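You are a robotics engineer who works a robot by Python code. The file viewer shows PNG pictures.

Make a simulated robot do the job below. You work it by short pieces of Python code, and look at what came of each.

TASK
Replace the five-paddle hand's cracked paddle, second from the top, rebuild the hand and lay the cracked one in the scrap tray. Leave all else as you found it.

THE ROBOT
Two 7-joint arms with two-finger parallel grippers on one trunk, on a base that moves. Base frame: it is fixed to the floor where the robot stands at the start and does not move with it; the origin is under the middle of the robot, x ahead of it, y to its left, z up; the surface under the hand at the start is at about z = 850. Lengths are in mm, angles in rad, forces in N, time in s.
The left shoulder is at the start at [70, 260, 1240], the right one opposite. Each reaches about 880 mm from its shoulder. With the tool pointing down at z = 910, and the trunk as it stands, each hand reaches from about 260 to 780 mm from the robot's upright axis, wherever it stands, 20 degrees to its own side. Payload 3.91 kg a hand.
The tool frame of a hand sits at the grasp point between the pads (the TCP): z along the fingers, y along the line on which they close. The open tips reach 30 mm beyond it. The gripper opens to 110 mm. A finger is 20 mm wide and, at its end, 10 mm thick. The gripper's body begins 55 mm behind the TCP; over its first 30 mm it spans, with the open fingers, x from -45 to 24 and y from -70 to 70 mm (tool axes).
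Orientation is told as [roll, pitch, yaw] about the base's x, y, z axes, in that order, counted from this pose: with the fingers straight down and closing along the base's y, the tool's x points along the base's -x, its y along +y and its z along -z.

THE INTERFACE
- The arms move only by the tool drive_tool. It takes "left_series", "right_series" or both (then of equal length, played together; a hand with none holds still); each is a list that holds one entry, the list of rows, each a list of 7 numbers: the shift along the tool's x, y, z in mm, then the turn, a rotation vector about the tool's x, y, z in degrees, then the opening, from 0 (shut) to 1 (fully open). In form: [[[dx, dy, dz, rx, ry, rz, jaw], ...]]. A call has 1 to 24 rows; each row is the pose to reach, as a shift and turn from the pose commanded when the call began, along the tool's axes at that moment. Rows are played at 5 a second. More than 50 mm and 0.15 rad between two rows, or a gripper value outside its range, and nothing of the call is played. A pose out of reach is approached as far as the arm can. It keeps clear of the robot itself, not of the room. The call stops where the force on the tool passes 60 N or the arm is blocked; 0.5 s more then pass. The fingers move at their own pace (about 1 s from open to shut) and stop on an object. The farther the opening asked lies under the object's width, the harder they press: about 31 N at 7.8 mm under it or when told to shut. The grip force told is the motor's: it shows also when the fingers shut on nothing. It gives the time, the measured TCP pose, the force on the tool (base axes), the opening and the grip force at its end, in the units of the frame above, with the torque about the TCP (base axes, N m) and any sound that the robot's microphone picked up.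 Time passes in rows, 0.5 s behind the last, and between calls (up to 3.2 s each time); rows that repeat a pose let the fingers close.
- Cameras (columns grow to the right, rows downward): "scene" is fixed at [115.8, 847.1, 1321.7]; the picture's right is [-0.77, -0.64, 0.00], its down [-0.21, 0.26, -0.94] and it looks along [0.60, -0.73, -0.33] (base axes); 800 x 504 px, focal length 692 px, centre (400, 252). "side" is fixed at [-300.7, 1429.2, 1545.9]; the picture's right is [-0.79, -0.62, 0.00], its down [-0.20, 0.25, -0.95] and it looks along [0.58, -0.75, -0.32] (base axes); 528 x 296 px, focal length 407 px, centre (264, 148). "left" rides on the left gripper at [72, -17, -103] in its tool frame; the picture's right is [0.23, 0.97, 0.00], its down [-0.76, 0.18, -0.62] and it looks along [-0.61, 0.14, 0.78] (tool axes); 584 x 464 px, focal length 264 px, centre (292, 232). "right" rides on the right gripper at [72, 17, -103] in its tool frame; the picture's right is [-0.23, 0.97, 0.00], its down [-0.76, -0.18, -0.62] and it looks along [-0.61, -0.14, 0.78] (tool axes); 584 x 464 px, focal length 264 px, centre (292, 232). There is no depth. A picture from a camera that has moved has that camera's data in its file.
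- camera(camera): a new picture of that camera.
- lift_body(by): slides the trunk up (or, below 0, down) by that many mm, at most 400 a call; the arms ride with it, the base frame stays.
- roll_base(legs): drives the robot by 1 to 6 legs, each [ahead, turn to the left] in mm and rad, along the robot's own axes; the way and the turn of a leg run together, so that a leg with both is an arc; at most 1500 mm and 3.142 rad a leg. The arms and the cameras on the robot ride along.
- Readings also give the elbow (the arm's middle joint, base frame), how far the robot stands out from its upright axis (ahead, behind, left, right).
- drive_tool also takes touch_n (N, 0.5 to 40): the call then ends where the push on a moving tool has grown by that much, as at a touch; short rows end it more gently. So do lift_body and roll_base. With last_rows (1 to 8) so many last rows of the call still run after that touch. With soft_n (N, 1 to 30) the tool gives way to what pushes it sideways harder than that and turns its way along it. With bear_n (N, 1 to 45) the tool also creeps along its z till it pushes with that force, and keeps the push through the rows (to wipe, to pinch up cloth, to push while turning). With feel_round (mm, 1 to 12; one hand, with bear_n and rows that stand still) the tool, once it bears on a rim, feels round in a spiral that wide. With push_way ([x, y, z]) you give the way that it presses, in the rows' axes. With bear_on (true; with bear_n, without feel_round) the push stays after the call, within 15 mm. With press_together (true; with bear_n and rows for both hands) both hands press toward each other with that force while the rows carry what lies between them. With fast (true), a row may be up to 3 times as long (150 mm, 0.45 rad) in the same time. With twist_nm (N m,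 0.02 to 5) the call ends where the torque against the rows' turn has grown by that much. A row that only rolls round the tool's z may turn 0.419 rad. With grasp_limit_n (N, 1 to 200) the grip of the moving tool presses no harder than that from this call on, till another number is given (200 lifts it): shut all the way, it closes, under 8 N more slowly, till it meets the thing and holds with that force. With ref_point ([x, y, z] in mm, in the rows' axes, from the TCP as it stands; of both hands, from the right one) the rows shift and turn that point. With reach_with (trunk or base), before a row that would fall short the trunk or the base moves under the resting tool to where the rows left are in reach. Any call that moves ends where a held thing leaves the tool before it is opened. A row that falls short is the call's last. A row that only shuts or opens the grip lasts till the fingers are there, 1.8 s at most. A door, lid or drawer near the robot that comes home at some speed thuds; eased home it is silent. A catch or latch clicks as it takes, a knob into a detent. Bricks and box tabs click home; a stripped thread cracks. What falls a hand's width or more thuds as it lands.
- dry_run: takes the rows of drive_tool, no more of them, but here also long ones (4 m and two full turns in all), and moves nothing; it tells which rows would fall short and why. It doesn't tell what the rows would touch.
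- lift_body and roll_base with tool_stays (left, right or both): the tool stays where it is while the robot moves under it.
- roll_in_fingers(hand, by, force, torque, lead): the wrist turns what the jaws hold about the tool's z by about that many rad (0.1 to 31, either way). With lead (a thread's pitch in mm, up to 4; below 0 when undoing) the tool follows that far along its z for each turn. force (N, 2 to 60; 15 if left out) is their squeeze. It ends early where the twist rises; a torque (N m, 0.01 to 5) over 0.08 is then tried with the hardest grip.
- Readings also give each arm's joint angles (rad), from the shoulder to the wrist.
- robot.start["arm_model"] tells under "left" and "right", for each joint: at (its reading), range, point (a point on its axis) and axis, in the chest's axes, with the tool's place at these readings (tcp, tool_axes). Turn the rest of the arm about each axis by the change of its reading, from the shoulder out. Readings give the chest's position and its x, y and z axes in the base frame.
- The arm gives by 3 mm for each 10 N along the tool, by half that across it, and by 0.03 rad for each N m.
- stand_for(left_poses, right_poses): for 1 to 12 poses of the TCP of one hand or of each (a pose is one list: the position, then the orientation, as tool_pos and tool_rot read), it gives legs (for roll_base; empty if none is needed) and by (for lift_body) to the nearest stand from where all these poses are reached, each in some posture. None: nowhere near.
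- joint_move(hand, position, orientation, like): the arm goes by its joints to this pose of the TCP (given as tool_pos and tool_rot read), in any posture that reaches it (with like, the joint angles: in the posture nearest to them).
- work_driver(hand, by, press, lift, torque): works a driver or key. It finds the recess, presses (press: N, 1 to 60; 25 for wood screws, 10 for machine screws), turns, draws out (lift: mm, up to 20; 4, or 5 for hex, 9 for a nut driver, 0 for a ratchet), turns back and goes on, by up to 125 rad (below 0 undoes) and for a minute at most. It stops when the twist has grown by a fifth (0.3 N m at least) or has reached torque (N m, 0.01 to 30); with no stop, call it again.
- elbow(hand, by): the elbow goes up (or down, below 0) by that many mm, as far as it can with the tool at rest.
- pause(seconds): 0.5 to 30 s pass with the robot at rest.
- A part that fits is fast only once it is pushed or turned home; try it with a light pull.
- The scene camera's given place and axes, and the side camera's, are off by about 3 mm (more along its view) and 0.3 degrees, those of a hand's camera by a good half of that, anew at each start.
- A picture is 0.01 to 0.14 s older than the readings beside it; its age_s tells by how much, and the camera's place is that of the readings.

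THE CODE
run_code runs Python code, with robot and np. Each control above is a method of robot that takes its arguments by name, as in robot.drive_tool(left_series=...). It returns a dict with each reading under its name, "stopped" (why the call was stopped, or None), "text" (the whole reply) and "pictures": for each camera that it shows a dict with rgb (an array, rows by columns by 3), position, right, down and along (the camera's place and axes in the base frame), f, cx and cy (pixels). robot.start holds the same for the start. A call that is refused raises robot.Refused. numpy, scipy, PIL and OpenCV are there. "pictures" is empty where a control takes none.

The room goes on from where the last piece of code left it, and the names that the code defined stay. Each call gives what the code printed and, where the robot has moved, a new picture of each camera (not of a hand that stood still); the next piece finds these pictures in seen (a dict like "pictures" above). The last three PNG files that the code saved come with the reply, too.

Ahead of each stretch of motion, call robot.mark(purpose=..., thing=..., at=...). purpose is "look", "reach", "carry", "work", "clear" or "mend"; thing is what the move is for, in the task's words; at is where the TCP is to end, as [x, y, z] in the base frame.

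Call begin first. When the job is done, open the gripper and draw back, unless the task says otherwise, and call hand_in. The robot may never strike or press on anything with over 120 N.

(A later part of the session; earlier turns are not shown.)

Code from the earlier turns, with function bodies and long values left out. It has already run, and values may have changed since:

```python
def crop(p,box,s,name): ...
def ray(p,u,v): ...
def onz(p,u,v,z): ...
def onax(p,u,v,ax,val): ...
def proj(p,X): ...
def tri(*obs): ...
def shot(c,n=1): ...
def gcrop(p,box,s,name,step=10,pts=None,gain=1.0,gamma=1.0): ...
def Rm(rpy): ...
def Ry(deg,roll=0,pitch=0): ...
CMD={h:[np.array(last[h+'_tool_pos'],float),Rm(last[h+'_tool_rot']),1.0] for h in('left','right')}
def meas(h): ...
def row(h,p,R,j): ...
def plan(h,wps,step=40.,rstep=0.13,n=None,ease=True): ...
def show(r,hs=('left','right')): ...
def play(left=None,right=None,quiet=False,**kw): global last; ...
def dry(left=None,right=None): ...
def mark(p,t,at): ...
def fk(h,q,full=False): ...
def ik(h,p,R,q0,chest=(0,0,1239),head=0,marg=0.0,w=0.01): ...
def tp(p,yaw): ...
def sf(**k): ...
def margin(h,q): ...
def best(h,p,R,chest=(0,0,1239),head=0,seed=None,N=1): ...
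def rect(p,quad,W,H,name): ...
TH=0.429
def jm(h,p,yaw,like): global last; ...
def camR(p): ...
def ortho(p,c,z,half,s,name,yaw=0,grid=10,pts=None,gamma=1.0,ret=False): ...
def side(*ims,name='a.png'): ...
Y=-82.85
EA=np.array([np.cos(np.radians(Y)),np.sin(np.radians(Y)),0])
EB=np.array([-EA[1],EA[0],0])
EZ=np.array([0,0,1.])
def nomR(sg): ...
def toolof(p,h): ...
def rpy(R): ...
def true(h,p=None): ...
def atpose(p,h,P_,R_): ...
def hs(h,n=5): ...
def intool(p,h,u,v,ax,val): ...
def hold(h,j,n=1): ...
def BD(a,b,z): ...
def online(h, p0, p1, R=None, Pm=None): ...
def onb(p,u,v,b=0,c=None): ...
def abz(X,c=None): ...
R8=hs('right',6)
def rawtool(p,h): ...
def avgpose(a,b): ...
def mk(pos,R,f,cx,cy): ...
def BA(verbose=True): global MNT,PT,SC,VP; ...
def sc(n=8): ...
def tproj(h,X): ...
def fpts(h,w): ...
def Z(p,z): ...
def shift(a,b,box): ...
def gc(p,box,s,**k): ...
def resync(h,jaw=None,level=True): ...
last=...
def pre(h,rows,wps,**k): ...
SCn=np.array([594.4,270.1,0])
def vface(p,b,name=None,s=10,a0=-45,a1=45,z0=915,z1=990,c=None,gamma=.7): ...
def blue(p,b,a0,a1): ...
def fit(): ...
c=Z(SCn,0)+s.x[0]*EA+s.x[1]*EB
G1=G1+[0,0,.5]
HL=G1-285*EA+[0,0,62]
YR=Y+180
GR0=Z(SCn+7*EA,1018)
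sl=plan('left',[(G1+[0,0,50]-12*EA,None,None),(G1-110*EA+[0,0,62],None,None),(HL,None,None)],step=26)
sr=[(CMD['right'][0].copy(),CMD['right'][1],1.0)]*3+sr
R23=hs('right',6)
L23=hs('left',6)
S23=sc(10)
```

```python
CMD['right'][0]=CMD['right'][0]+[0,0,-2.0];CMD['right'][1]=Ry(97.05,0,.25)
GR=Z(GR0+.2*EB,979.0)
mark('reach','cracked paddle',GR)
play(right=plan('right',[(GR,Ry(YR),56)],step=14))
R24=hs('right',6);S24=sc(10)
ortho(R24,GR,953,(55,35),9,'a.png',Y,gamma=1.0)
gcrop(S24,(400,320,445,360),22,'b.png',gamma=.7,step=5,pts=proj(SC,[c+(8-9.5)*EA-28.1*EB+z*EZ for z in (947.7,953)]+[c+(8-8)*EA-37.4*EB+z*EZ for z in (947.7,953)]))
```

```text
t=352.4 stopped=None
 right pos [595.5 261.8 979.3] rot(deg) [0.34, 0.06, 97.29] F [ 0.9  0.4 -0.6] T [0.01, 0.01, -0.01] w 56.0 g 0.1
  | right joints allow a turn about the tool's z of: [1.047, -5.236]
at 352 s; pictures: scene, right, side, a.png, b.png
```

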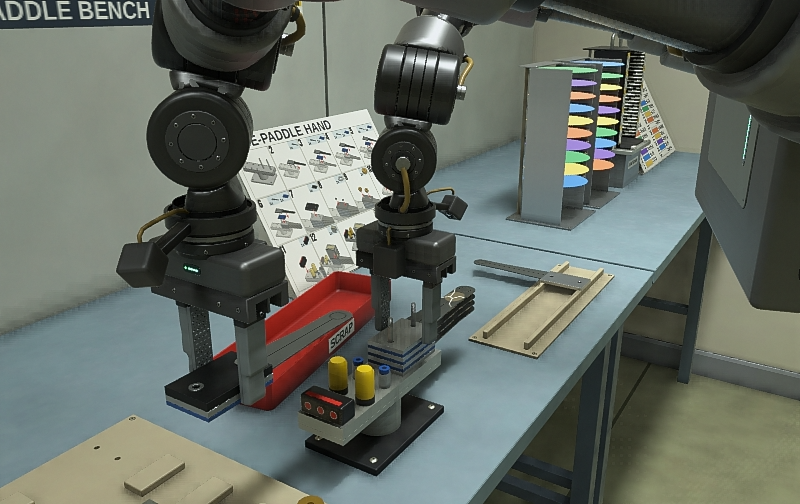

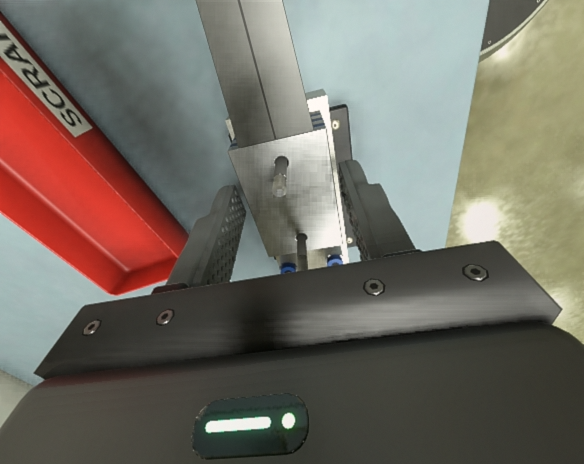

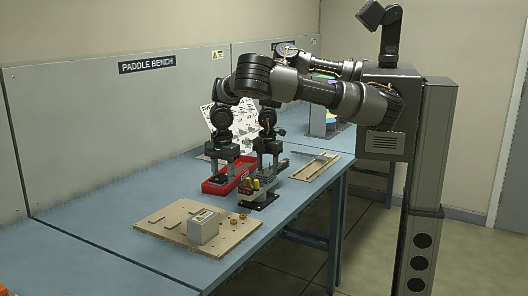

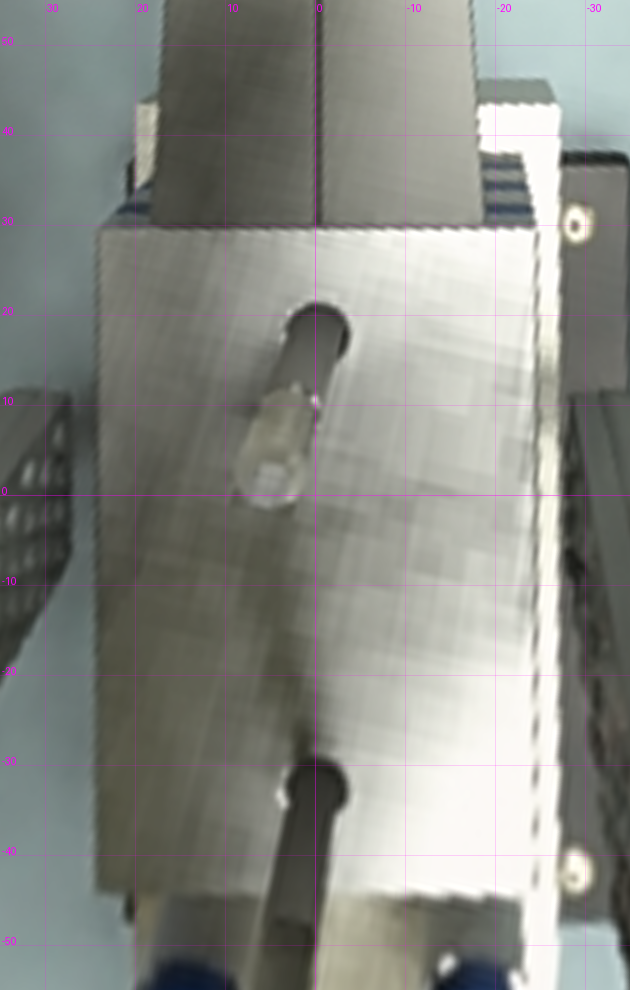

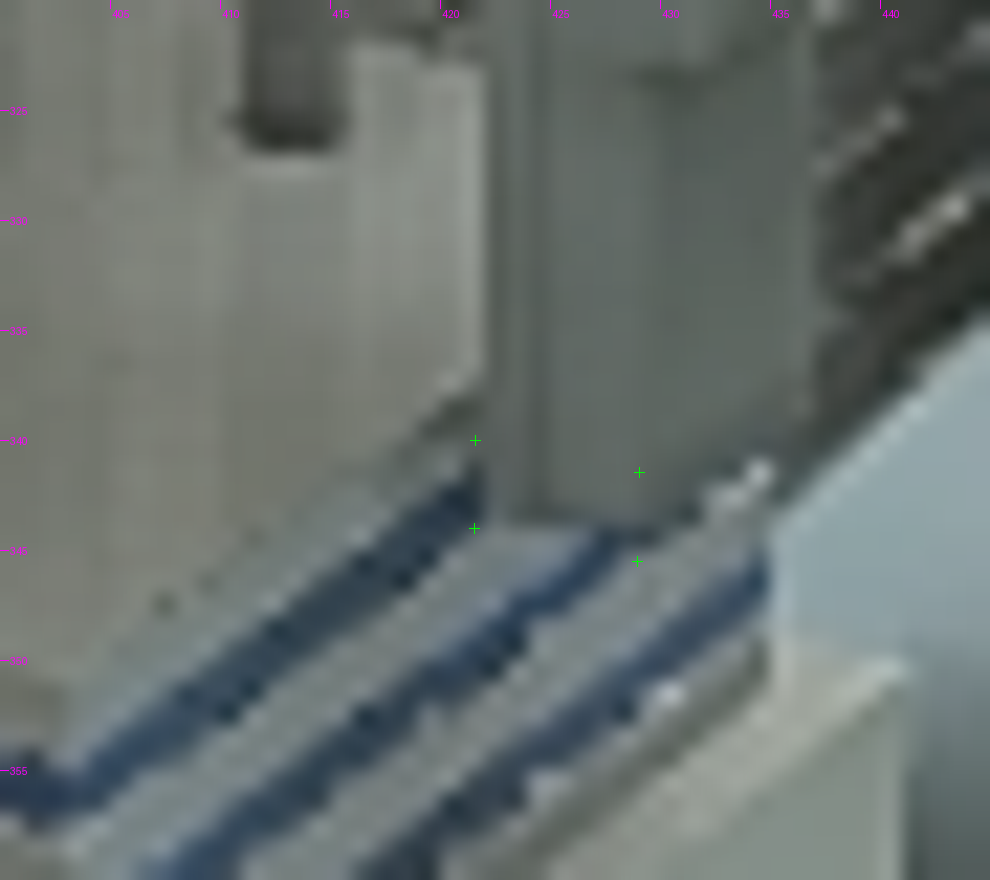

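```python
play(right=hold('right',38,1))
R25=hs('right',8);S25=sc(8)
mark('carry','cracked paddle',GR+[0,0,43])
r=play(right=[(GR+[0,0,z],Ry(YR),38/110) for z in (2,7,15,25,34,40,43)])
R26=hs('right',8);S26=sc(8);true('right')
side(gc(R25,(220,100,370,280),4.5),gc(R26,(220,100,370,280),4.5))
gcrop(S26,(360,255,490,385),7,'b.png',gamma=.7)
```

```text
t=352.9 stopped=None
 right pos [596.2 262.6 978.7] rot(deg) [0.34, 0.06, 97.29] F [-0.7  0.1 -0.2] T [0.01, 0.03, -0.01] w 49.6 g 30.9
  | right joints allow a turn about the tool's z of: [1.047, -5.236]
t=354.8 stopped=None
 right pos [ 595.5  262.  1022.4] rot(deg) [0.34, -0.06, 97.29] F [-0.4 -0.6 -1.5] T [0.02, 0.0, 0.01] w 49.6 g 30.8
  | right joints allow a turn about the tool's z of: [0.873, -5.236]
right cam-derived [ 596.91  260.71 1026.44] [ 0.16 -0.18 97.15]  cmd [ 595.47  263.18 1022.  ] [ 0.    0.   97.15]
at 355 s; pictures: scene, right, side, a.png, b.png
```

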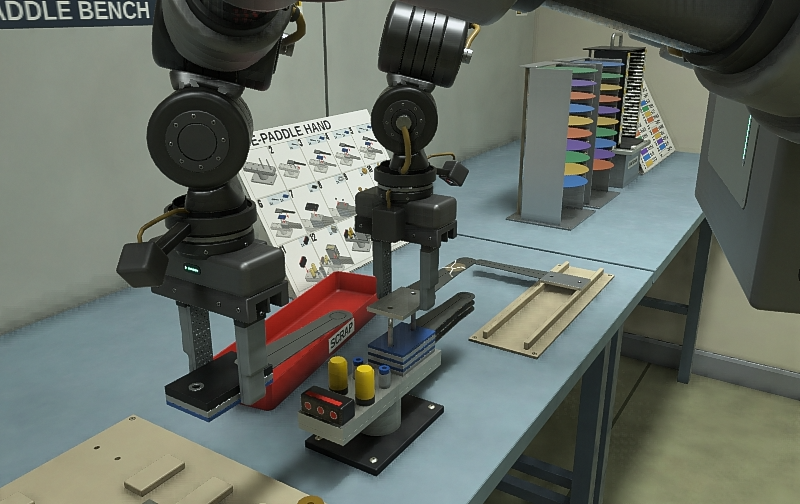

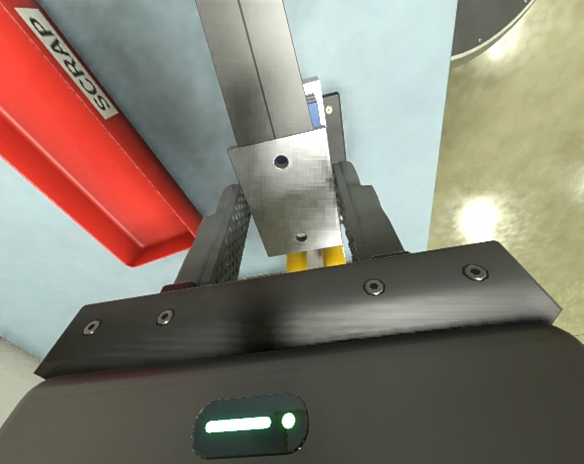

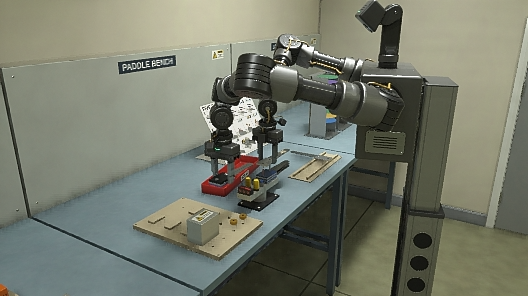

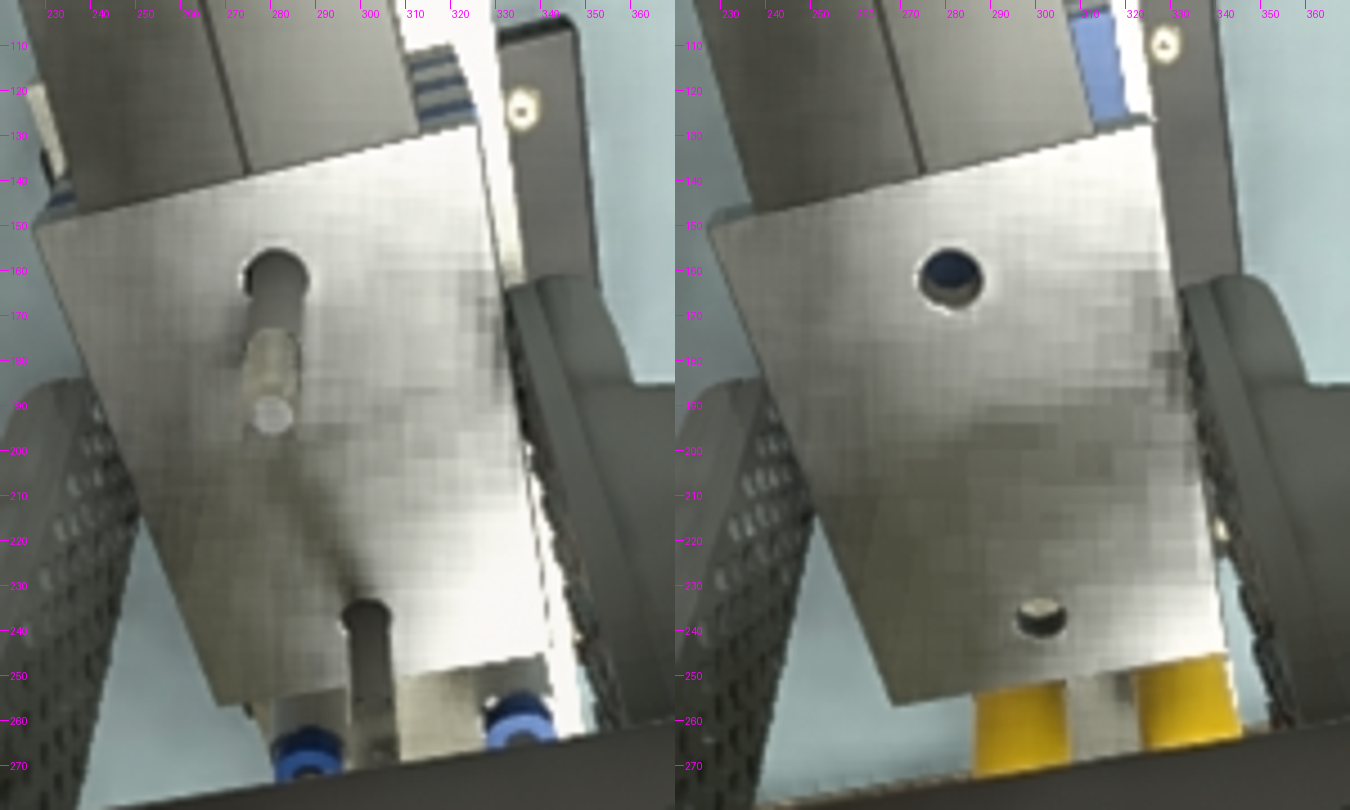

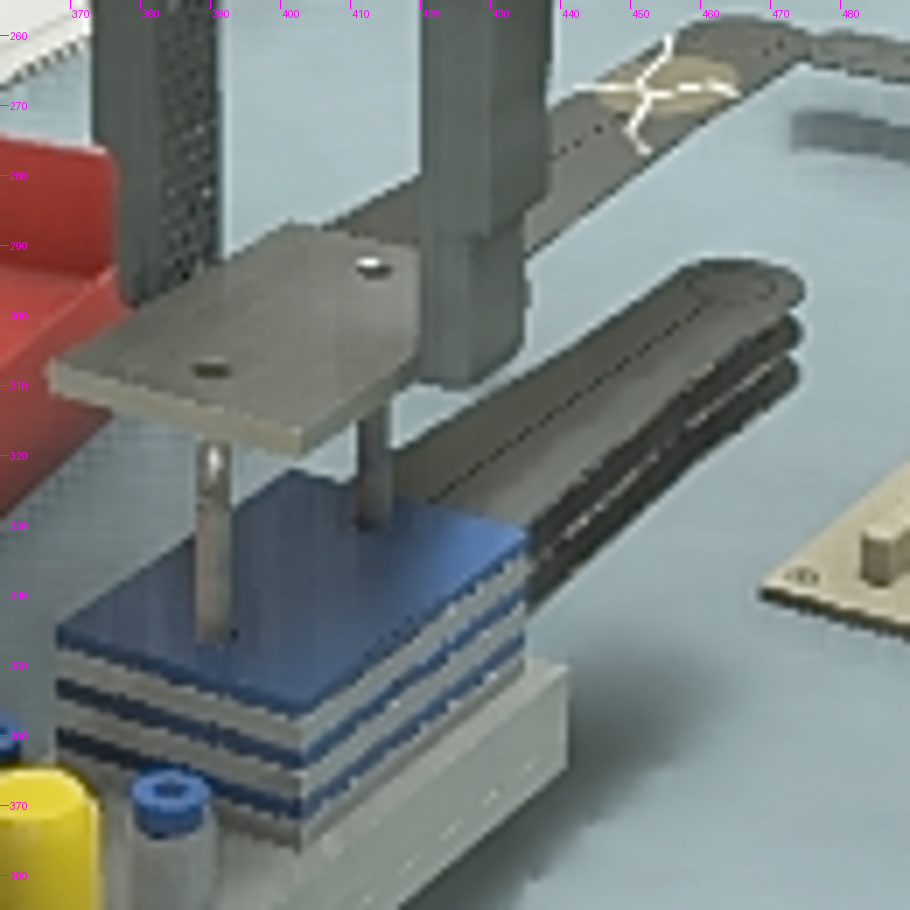

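```python
YP=187.15
EP=-EB*-1  # paddle tips point along +EB on the rails
RK=Z(np.array([602.7,-119.3,0])+6.5*EB,898);print(RK)
sr=plan('right',[(GR+[0,0,58]+20*EA,Ry(YR+2),None),([612,60,1030],Ry(YR+48),None),(RK+[0,10,60],Ry(YP-3),None),(RK+[0,0,18],Ry(YP),None)],step=40,rstep=.14)
print(len(sr));dry(right=sr+[(RK,Ry(YP),.35),(Z(RK+85*EA,940),Ry(YP),.5),(Z(RK+85*EA,898),Ry(YP),.5)])
side(ortho(R8,(582,0),866,(70,70),5,None,7.15),ortho(S26,(600,-130),866,(70,130),3.5,None,7.15))
```

```text
[ 609.15 -118.49  898.  ]
14
every row is in reach
at 355 s; pictures: scene, side, a.png
```

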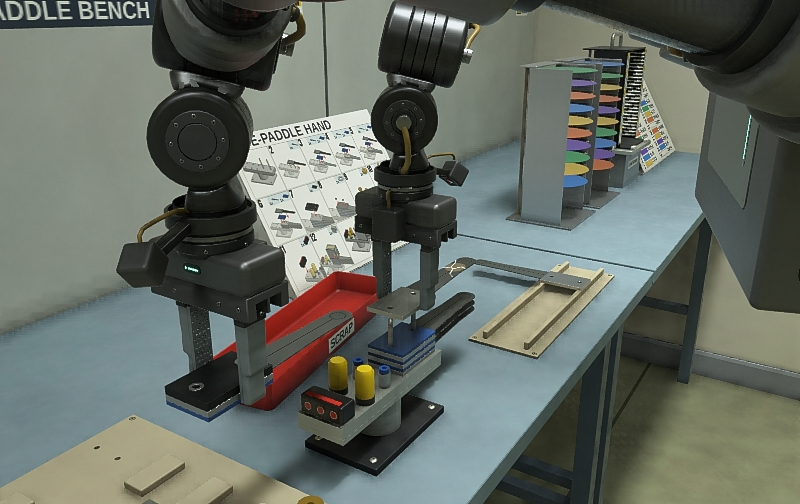

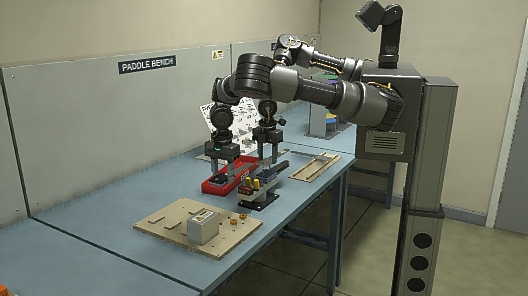

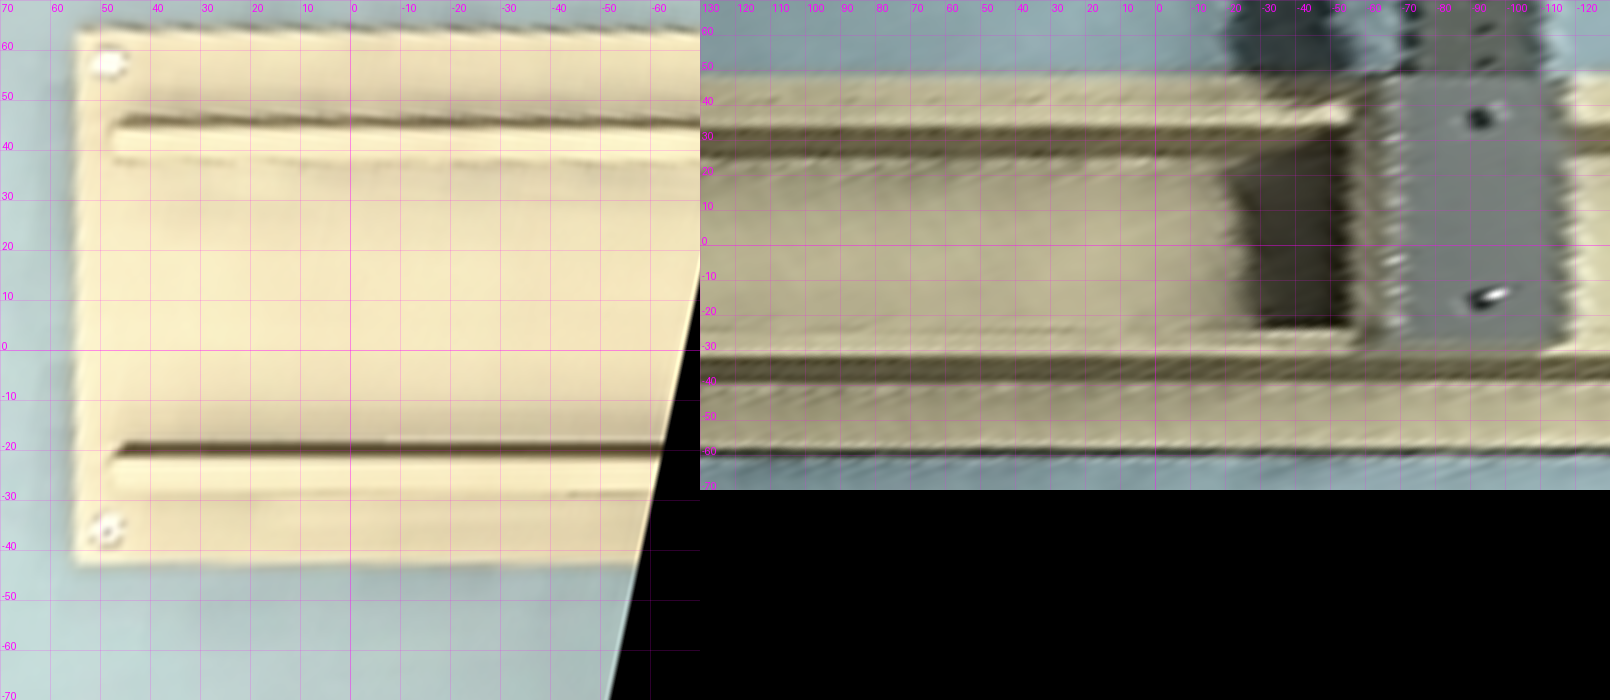

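```python
mark('carry','cracked paddle',RK)
play(right=sr)
R27=hs('right',6);S27=sc(8)
ortho(R27,RK,866.5,(70,130),5,'a.png',7.15);
gcrop(S27,(460,220,630,360),6,'b.png')
```

```text
t=358.1 stopped=None
 right pos [ 610.  -118.5  916.5] rot(deg) [0.0, -0.46, -172.98] F [-0.8  0.3 -2.5] T [-0.04, 0.03, -0.01] w 49.6 g 30.8
  | right joints allow a turn about the tool's z of: [2.967, -2.967]
at 358 s; pictures: scene, right, side, a.png, b.png
```

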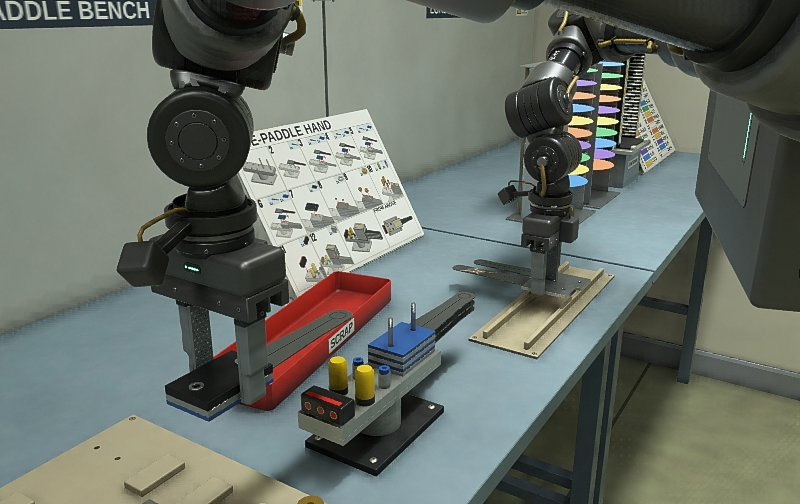

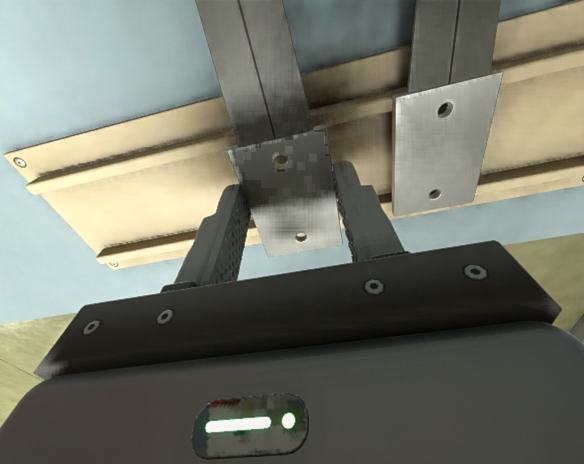

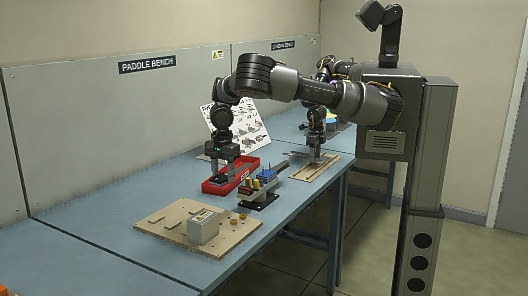

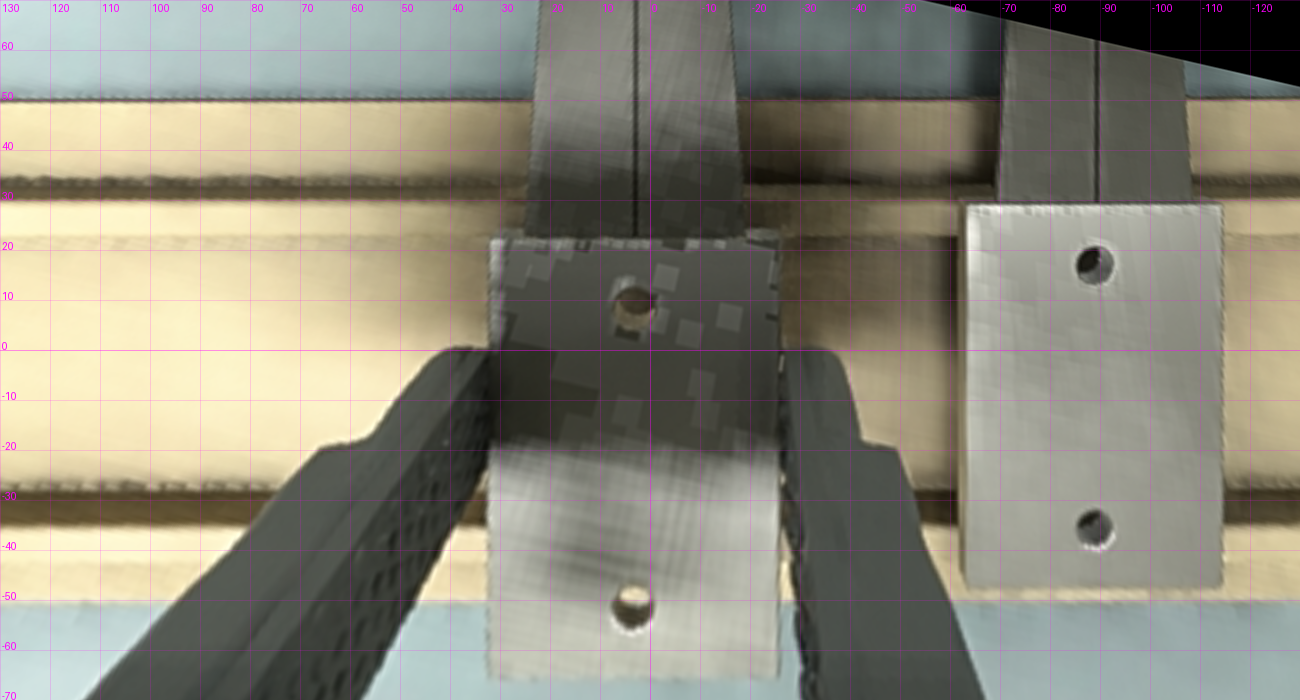

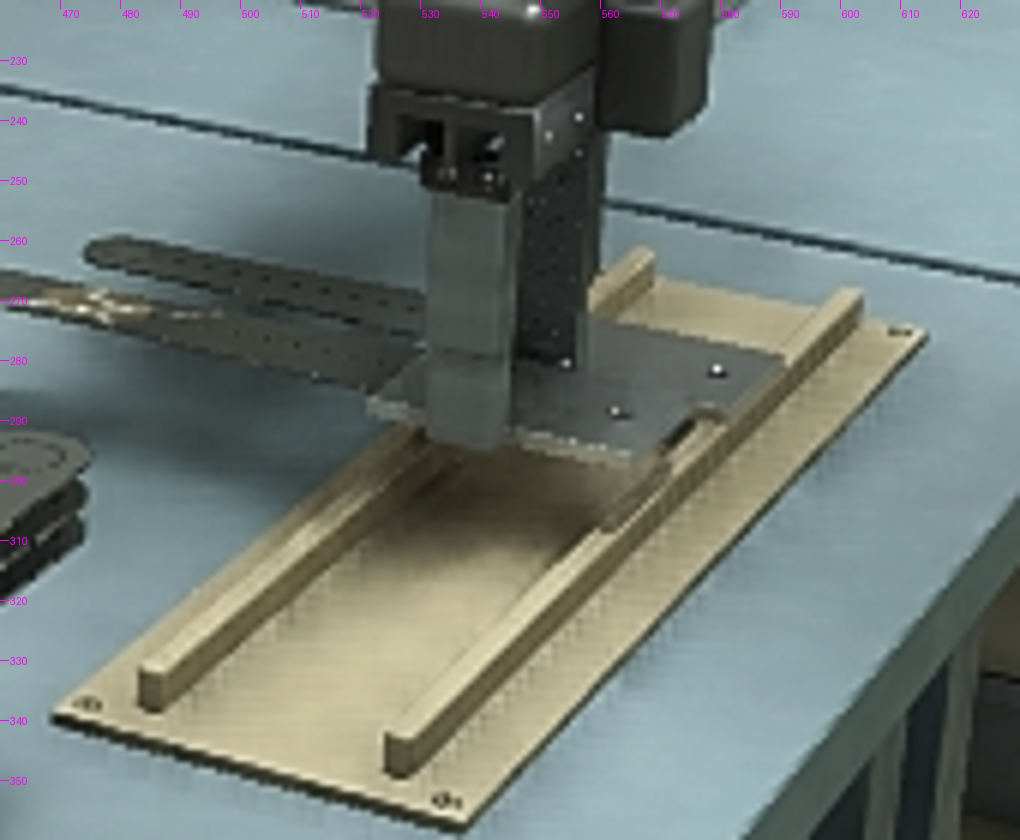

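```python
r=play(right=[(RK+[0,0,z],Ry(YP),38/110) for z in (13,8,4,1,-2,-5,-8)],touch_n=3)
online('right',RK+[0,0,18],RK,Ry(YP));RKz=CMD['right'][0].copy()
R28=hs('right',8)
side(gc(R28,(215,100,370,280),4.5),gc(R28,(390,70,545,250),4.5))
```

```text
t=359.8 stopped=stopped in row 6 (right hand): the force on the tool changed by as much as was asked; the commanded pose now lies on the row's line, as far along as the tool got
 right pos [ 610.1 -118.9  898.9] rot(deg) [-0.06, -0.06, -172.92] F [-0.2  0.8 -2.1] T [-0.03, 0.06, -0.02] w 49.6 g 31.2
  | right joints allow a turn about the tool's z of: [2.967, -2.967]
  | stopped in row 6 (right hand): the force on the tool changed by as much as was asked; the commanded pose now lies on the row's line, as far along as the tool got
cmd now [ 609.15 -118.49  898.9 ]
at 360 s; pictures: scene, right, side, a.png
```

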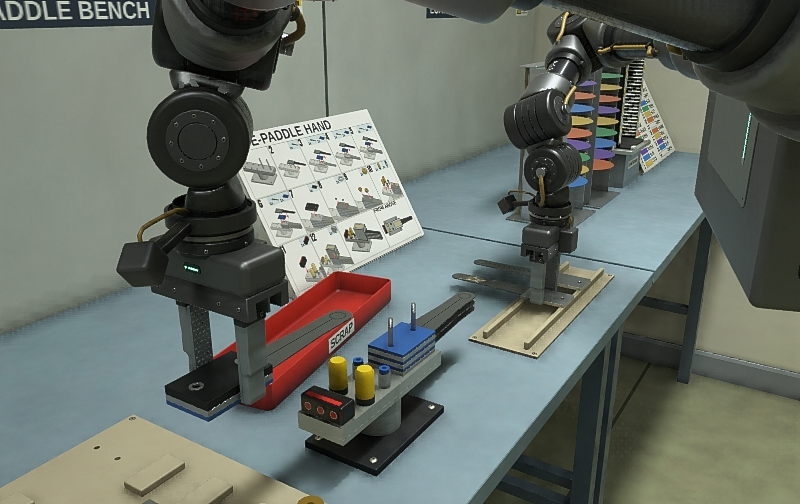

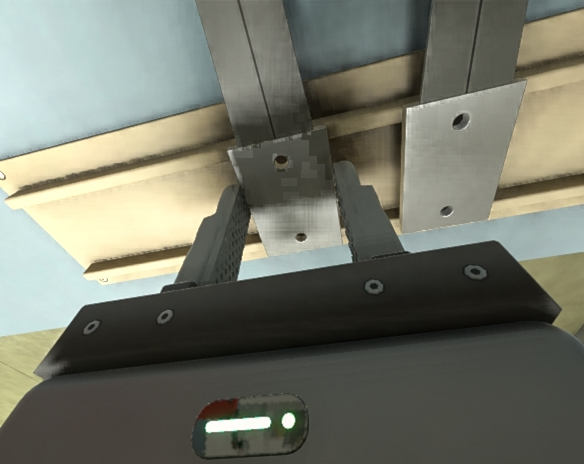

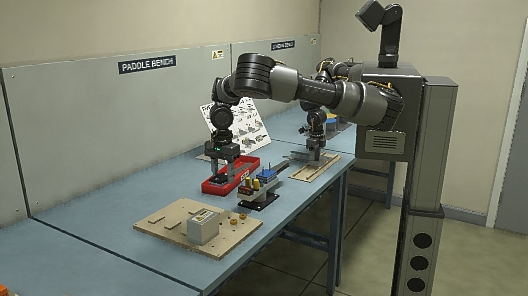

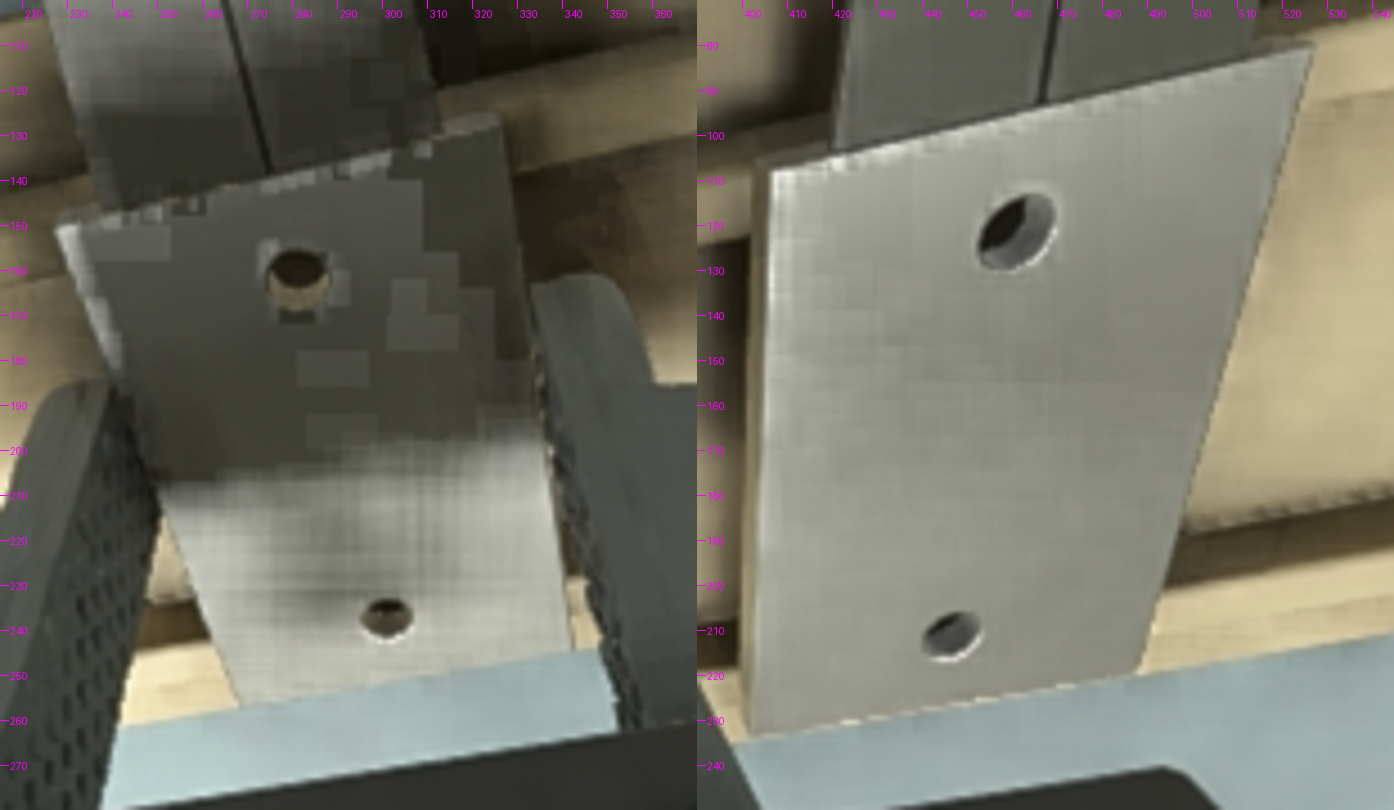

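```python
H0=np.array([intool(R28,'right',u,v,2,26) for u,v in[(281.2,162.2),(301.1,237.3)]]);print('held',H0)
C0=np.array([intool(R28,'right',u,v,2,26) for u,v in[(227.6,150.3),(326,127.6),(342.5,245),(268.3,256.8)]]);print(C0,np.linalg.norm(C0[0]-C0[1]),np.linalg.norm(C0[0]-C0[3]))
for zt in (25.5,26,26.5,27):
    H1=np.array([intool(R28,'right',u,v,2,zt) for u,v in[(461,121.3),(446.5,211.4)]])
    C1=np.array([intool(R28,'right',u,v,2,zt) for u,v in[(406,108),(527,80.3),(488.3,220),(403.3,233.3)]])
    print(zt,'holes',H1[:,:2].round(2).tolist(),'w,l',np.linalg.norm(C1[0]-C1[1]).round(2),np.linalg.norm(C1[0]-C1[3]).round(2),'shift',(H1-H0).mean(0),(C1-C0).mean(0),'yaw',np.degrees(np.arctan2(*(H1[0]-H1[1])[1::-1])-np.arctan2(*(H0[0]-H0[1])[1::-1])).round(2))
```

```text
held [[ 18.11   0.11  26.  ]
 [-32.37  -0.09  26.  ]]
[[ 29.98 -23.95  26.  ]
 [ 29.87  24.64  26.  ]
 [-44.56  24.29  26.  ]
 [-43.83 -24.58  26.  ]] 48.58579322840454 73.821883921917
25.5 holes [[18.93, 85.19], [-31.95, 85.24]] w,l 49.01 73.44 shift [ 0.62 85.21 -0.5 ] [ 0.56 85.28 -0.5 ] yaw -0.29
26 holes [[18.72, 85.46], [-32.35, 85.51]] w,l 49.21 73.74 shift [ 0.31 85.48  0.  ] [ 0.25 85.55 -0.  ] yaw -0.29
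26.5 holes [[18.51, 85.73], [-32.76, 85.78]] w,l 49.4 74.03 shift [ 0.01 85.74  0.5 ] [-0.06 85.82  0.5 ] yaw -0.29
27 holes [[18.31, 86.0], [-33.17, 86.05]] w,l 49.6 74.32 shift [-0.3  86.01  1.  ] [-0.37 86.09  1.  ] yaw -0.29
at 360 s; pictures: none, as the robot has not moved
```

```python
SP=RKz+Ry(YP)@np.array([.3,85.4,0]);SP[2]=RKz[2]-.2;print(SP)
mark('clear','cracked paddle',RKz+[0,0,18])
play(right=hold('right',60,1),quiet=True)
R28b=hs('right',4)
mark('reach','spare paddle',SP)
D=SP-RKz
sr=[(RKz+D*f+[0,0,z],Ry(YP+.2*f),60/110) for f,z in[(0,7),(.04,16),(.3,23),(.68,23),(.95,17),(1,9),(1,3),(1,0)]]
play(right=sr)
R29=hs('right',8)
side(gc(R28,(215,100,370,280),4.5),gc(R29,(215,100,370,280),4.5))
```

```text
[ 620.08 -203.19  898.7 ]
t=362.5 stopped=None
 right pos [ 620.7 -204.1  898.5] rot(deg) [0.11, -0.17, -172.52] F [-0.2 -0.7 -0.7] T [-0.01, -0.01, 0.02] w 59.4 g 0.1
  | right joints allow a turn about the tool's z of: [3.316, -2.443]
at 363 s; pictures: scene, right, side, a.png
```

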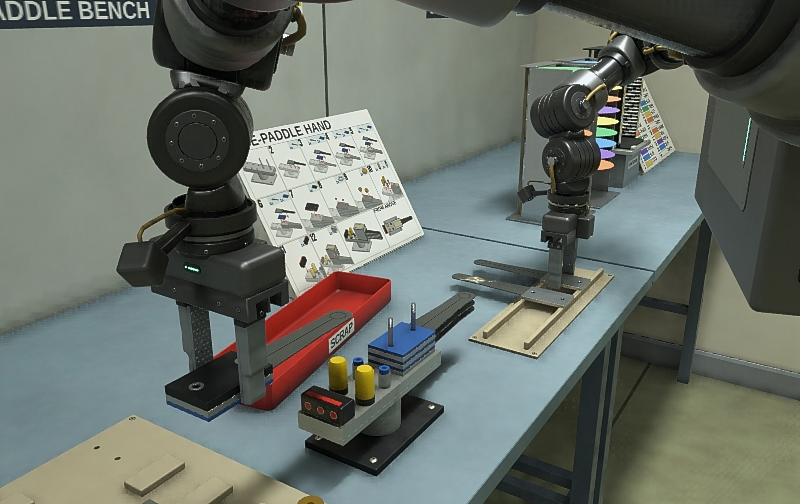

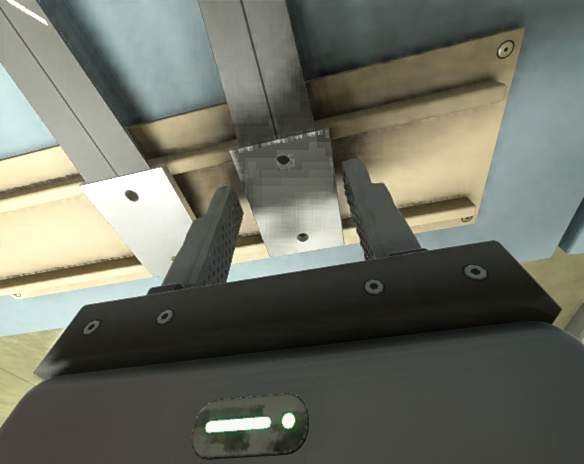

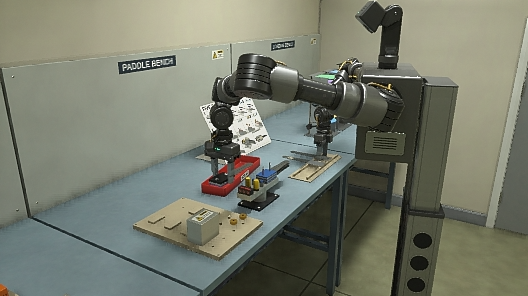

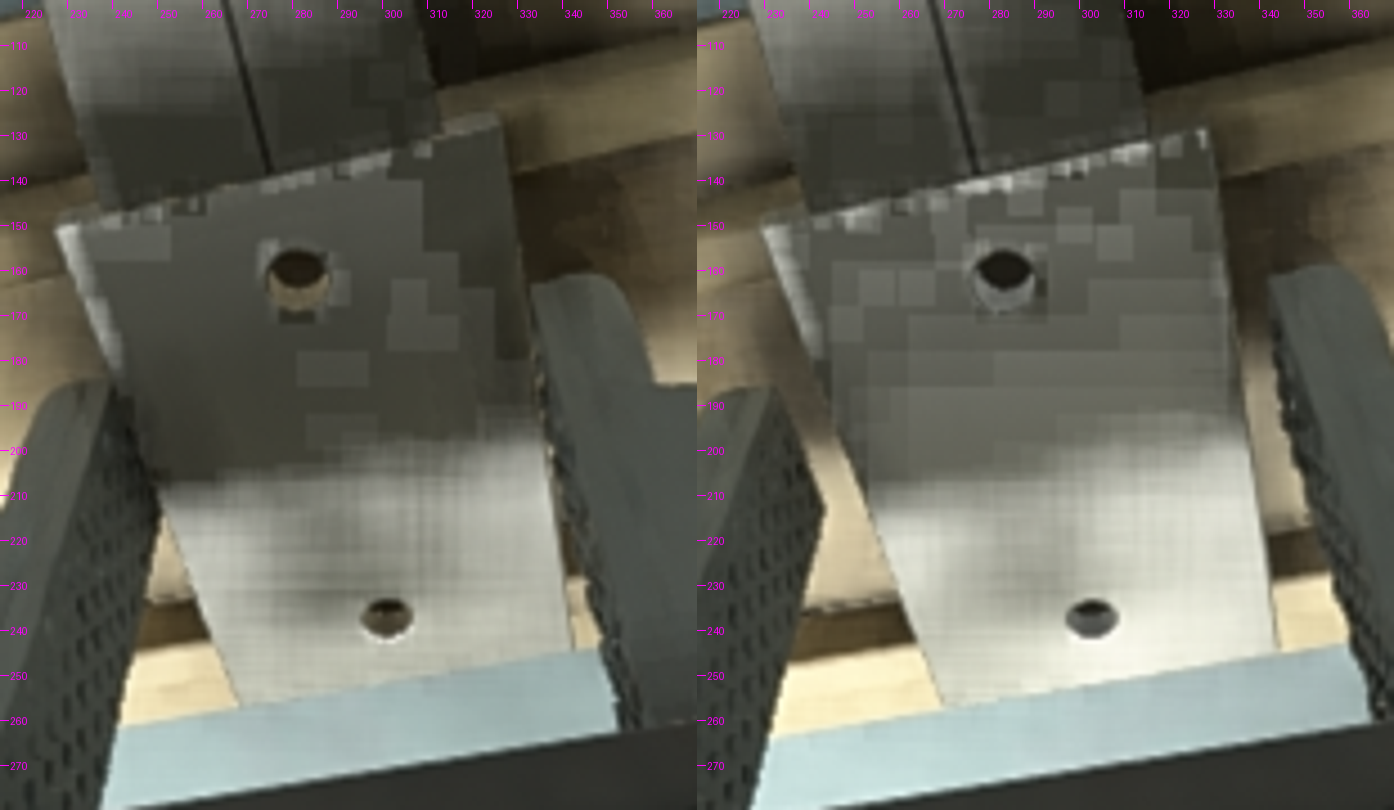

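```python
SP2=SP+Ry(YP)@np.array([0,.7,0])
r=play(right=[(SP2,Ry(YP+.1),38/110)]*3)
assert 48<r['right_grip_width']<51 and r['right_grasp_force']>20
mark('carry','spare paddle',GR)
sr=pre('right',[(SP2+[0,0,z],Ry(YP+.1),38/110) for z in (4,16)],[(SP2+[0,12,70],Ry(YP-5),None),([615,40,1035],Ry(YR+42),None),(GR+[0,0,62]+22*EA,Ry(YR+1.5),None),(GR+[0,0,43],Ry(YR),None)],step=42,rstep=.14)
play(right=sr)
R30=hs('right',8);S30=sc(10)
side(gc(R26,(220,60,370,280),4.5),gc(R30,(220,60,370,280),4.5))
side(gc(S26,(360,275,450,365),8,gamma=.7),gc(S30,(360,275,450,365),8,gamma=.7),name='b.png')
```

```text
t=363.2 stopped=None
 right pos [ 621.  -203.9  898.4] rot(deg) [0.0, -0.29, -172.52] F [-1.4 -0.5 -0.7] T [0.03, 0.01, 0.02] w 49.5 g 31.1
  | right joints allow a turn about the tool's z of: [3.316, -2.443]
t=367.4 stopped=None
 right pos [ 595.2  261.3 1021.3] rot(deg) [0.06, -0.23, 97.35] F [ 0.2  0.1 -2.7] T [0.03, -0.02, -0.01] w 49.5 g 31.5
  | right joints allow a turn about the tool's z of: [0.873, -5.236]
at 367 s; pictures: scene, right, side, a.png, b.png
```

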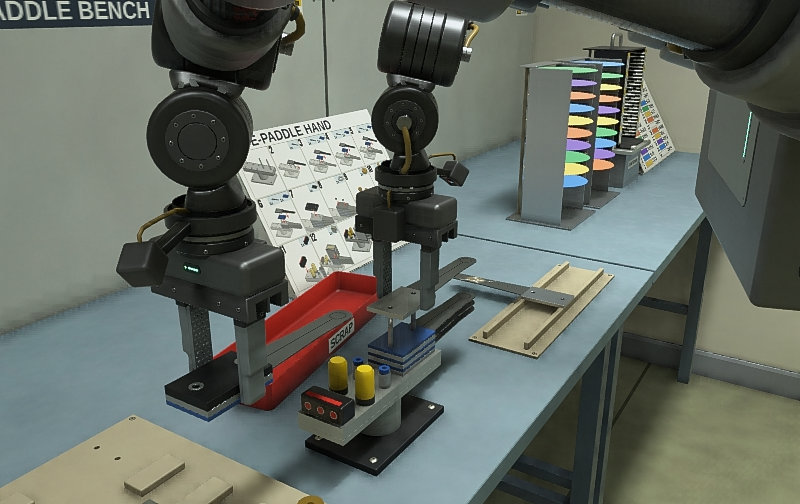

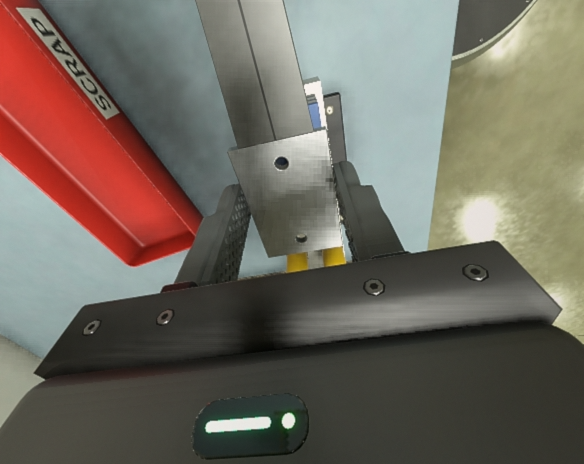

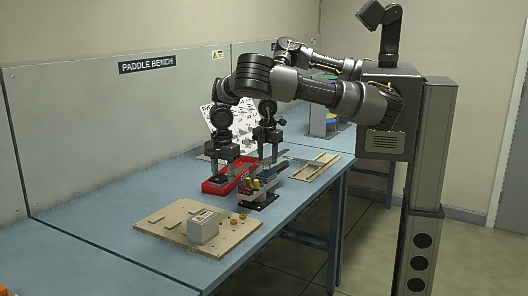

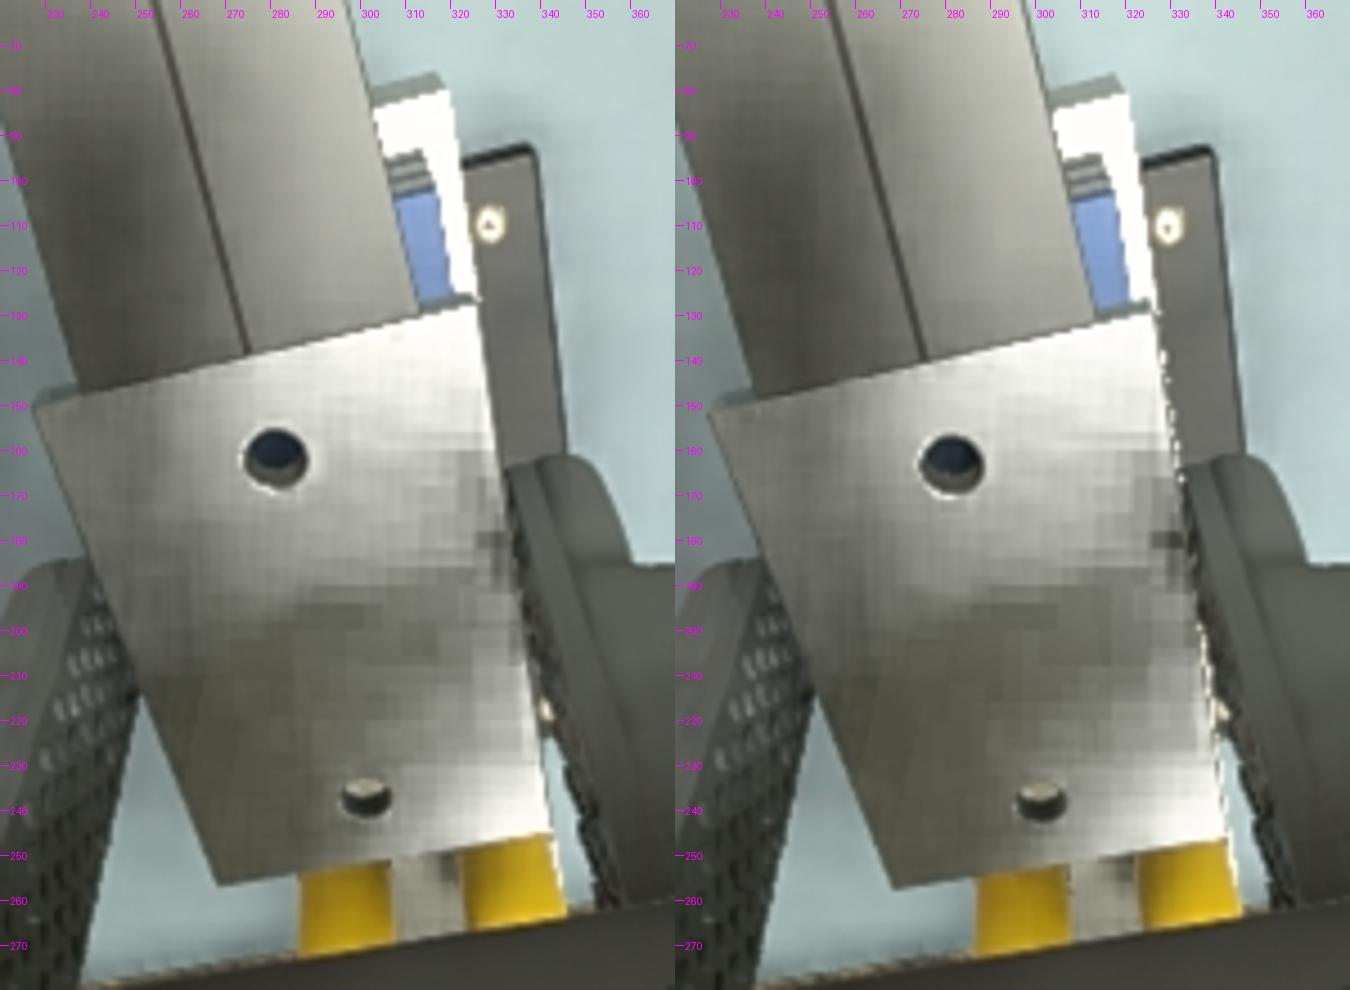

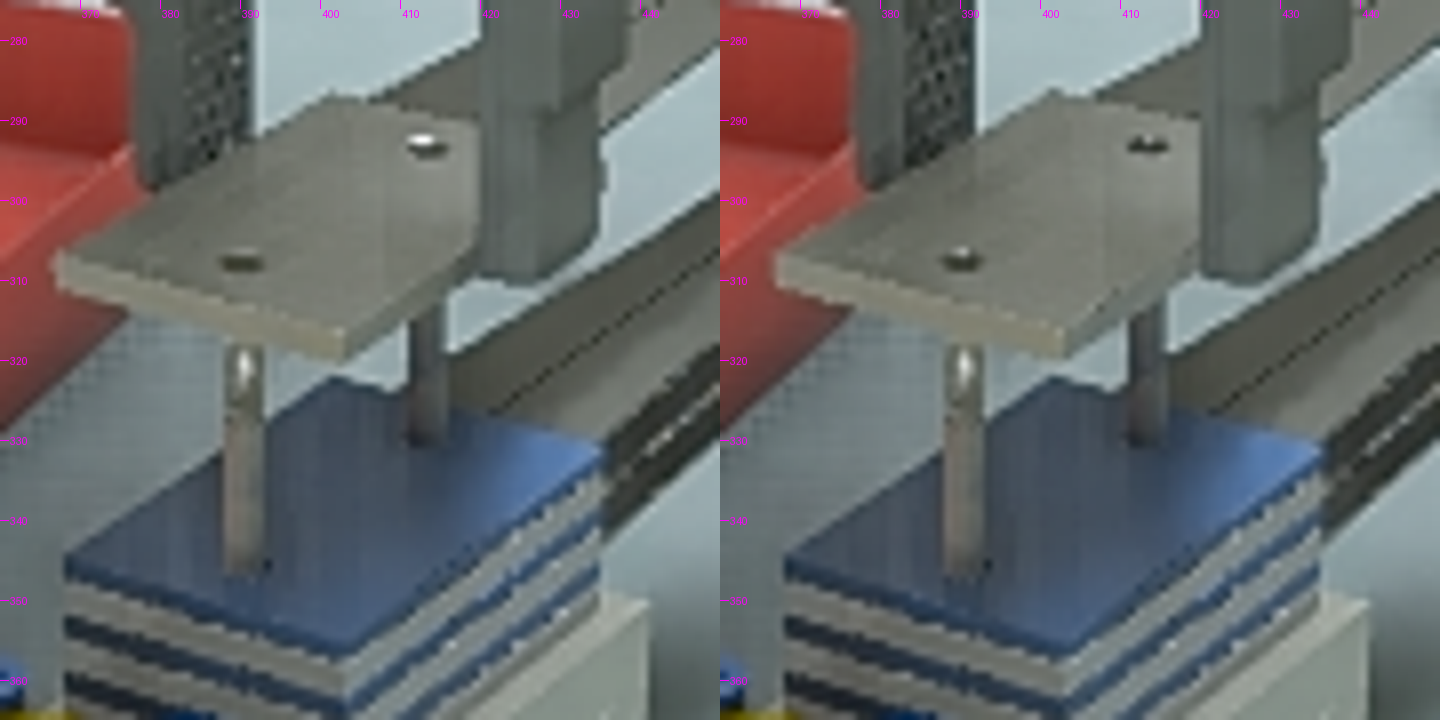

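```python
GR2=GR+Ry(YR)@np.array([.15,.35,0])
r=play(right=[(GR2+[0,0,z],Ry(YR),38/110) for z in (41,38,35,32,28,23,18,13,8,4,1,-1,-3)],touch_n=5)
online('right',GR2+[0,0,41],GR2,Ry(YR))
R31=hs('right',8);S31=sc(10)
side(gc(R25,(220,100,370,280),4.5),gc(R31,(220,100,370,280),4.5))
side(gc(S25,(360,280,480,385),6,gamma=.7),gc(S31,(360,280,480,385),6,gamma=.7),name='b.png')
```

```text
t=368.9 stopped=stopped in row 5 (right hand): the force on the tool changed by as much as was asked; the commanded pose now lies on the row's line, as far along as the tool got
 right pos [ 596.   262.5 1014.5] rot(deg) [0.06, -0.23, 97.35] F [-0.9 -0.5 -1.4] T [0.07, 0.0, 0.0] w 49.5 g 30.8
  | right joints allow a turn about the tool's z of: [0.873, -5.236]
  | stopped in row 5 (right hand): the force on the tool changed by as much as was asked; the commanded pose now lies on the row's line, as far along as the tool got
cmd now [ 595.14  262.99 1014.5 ]
at 369 s; pictures: scene, right, side, a.png, b.png
```

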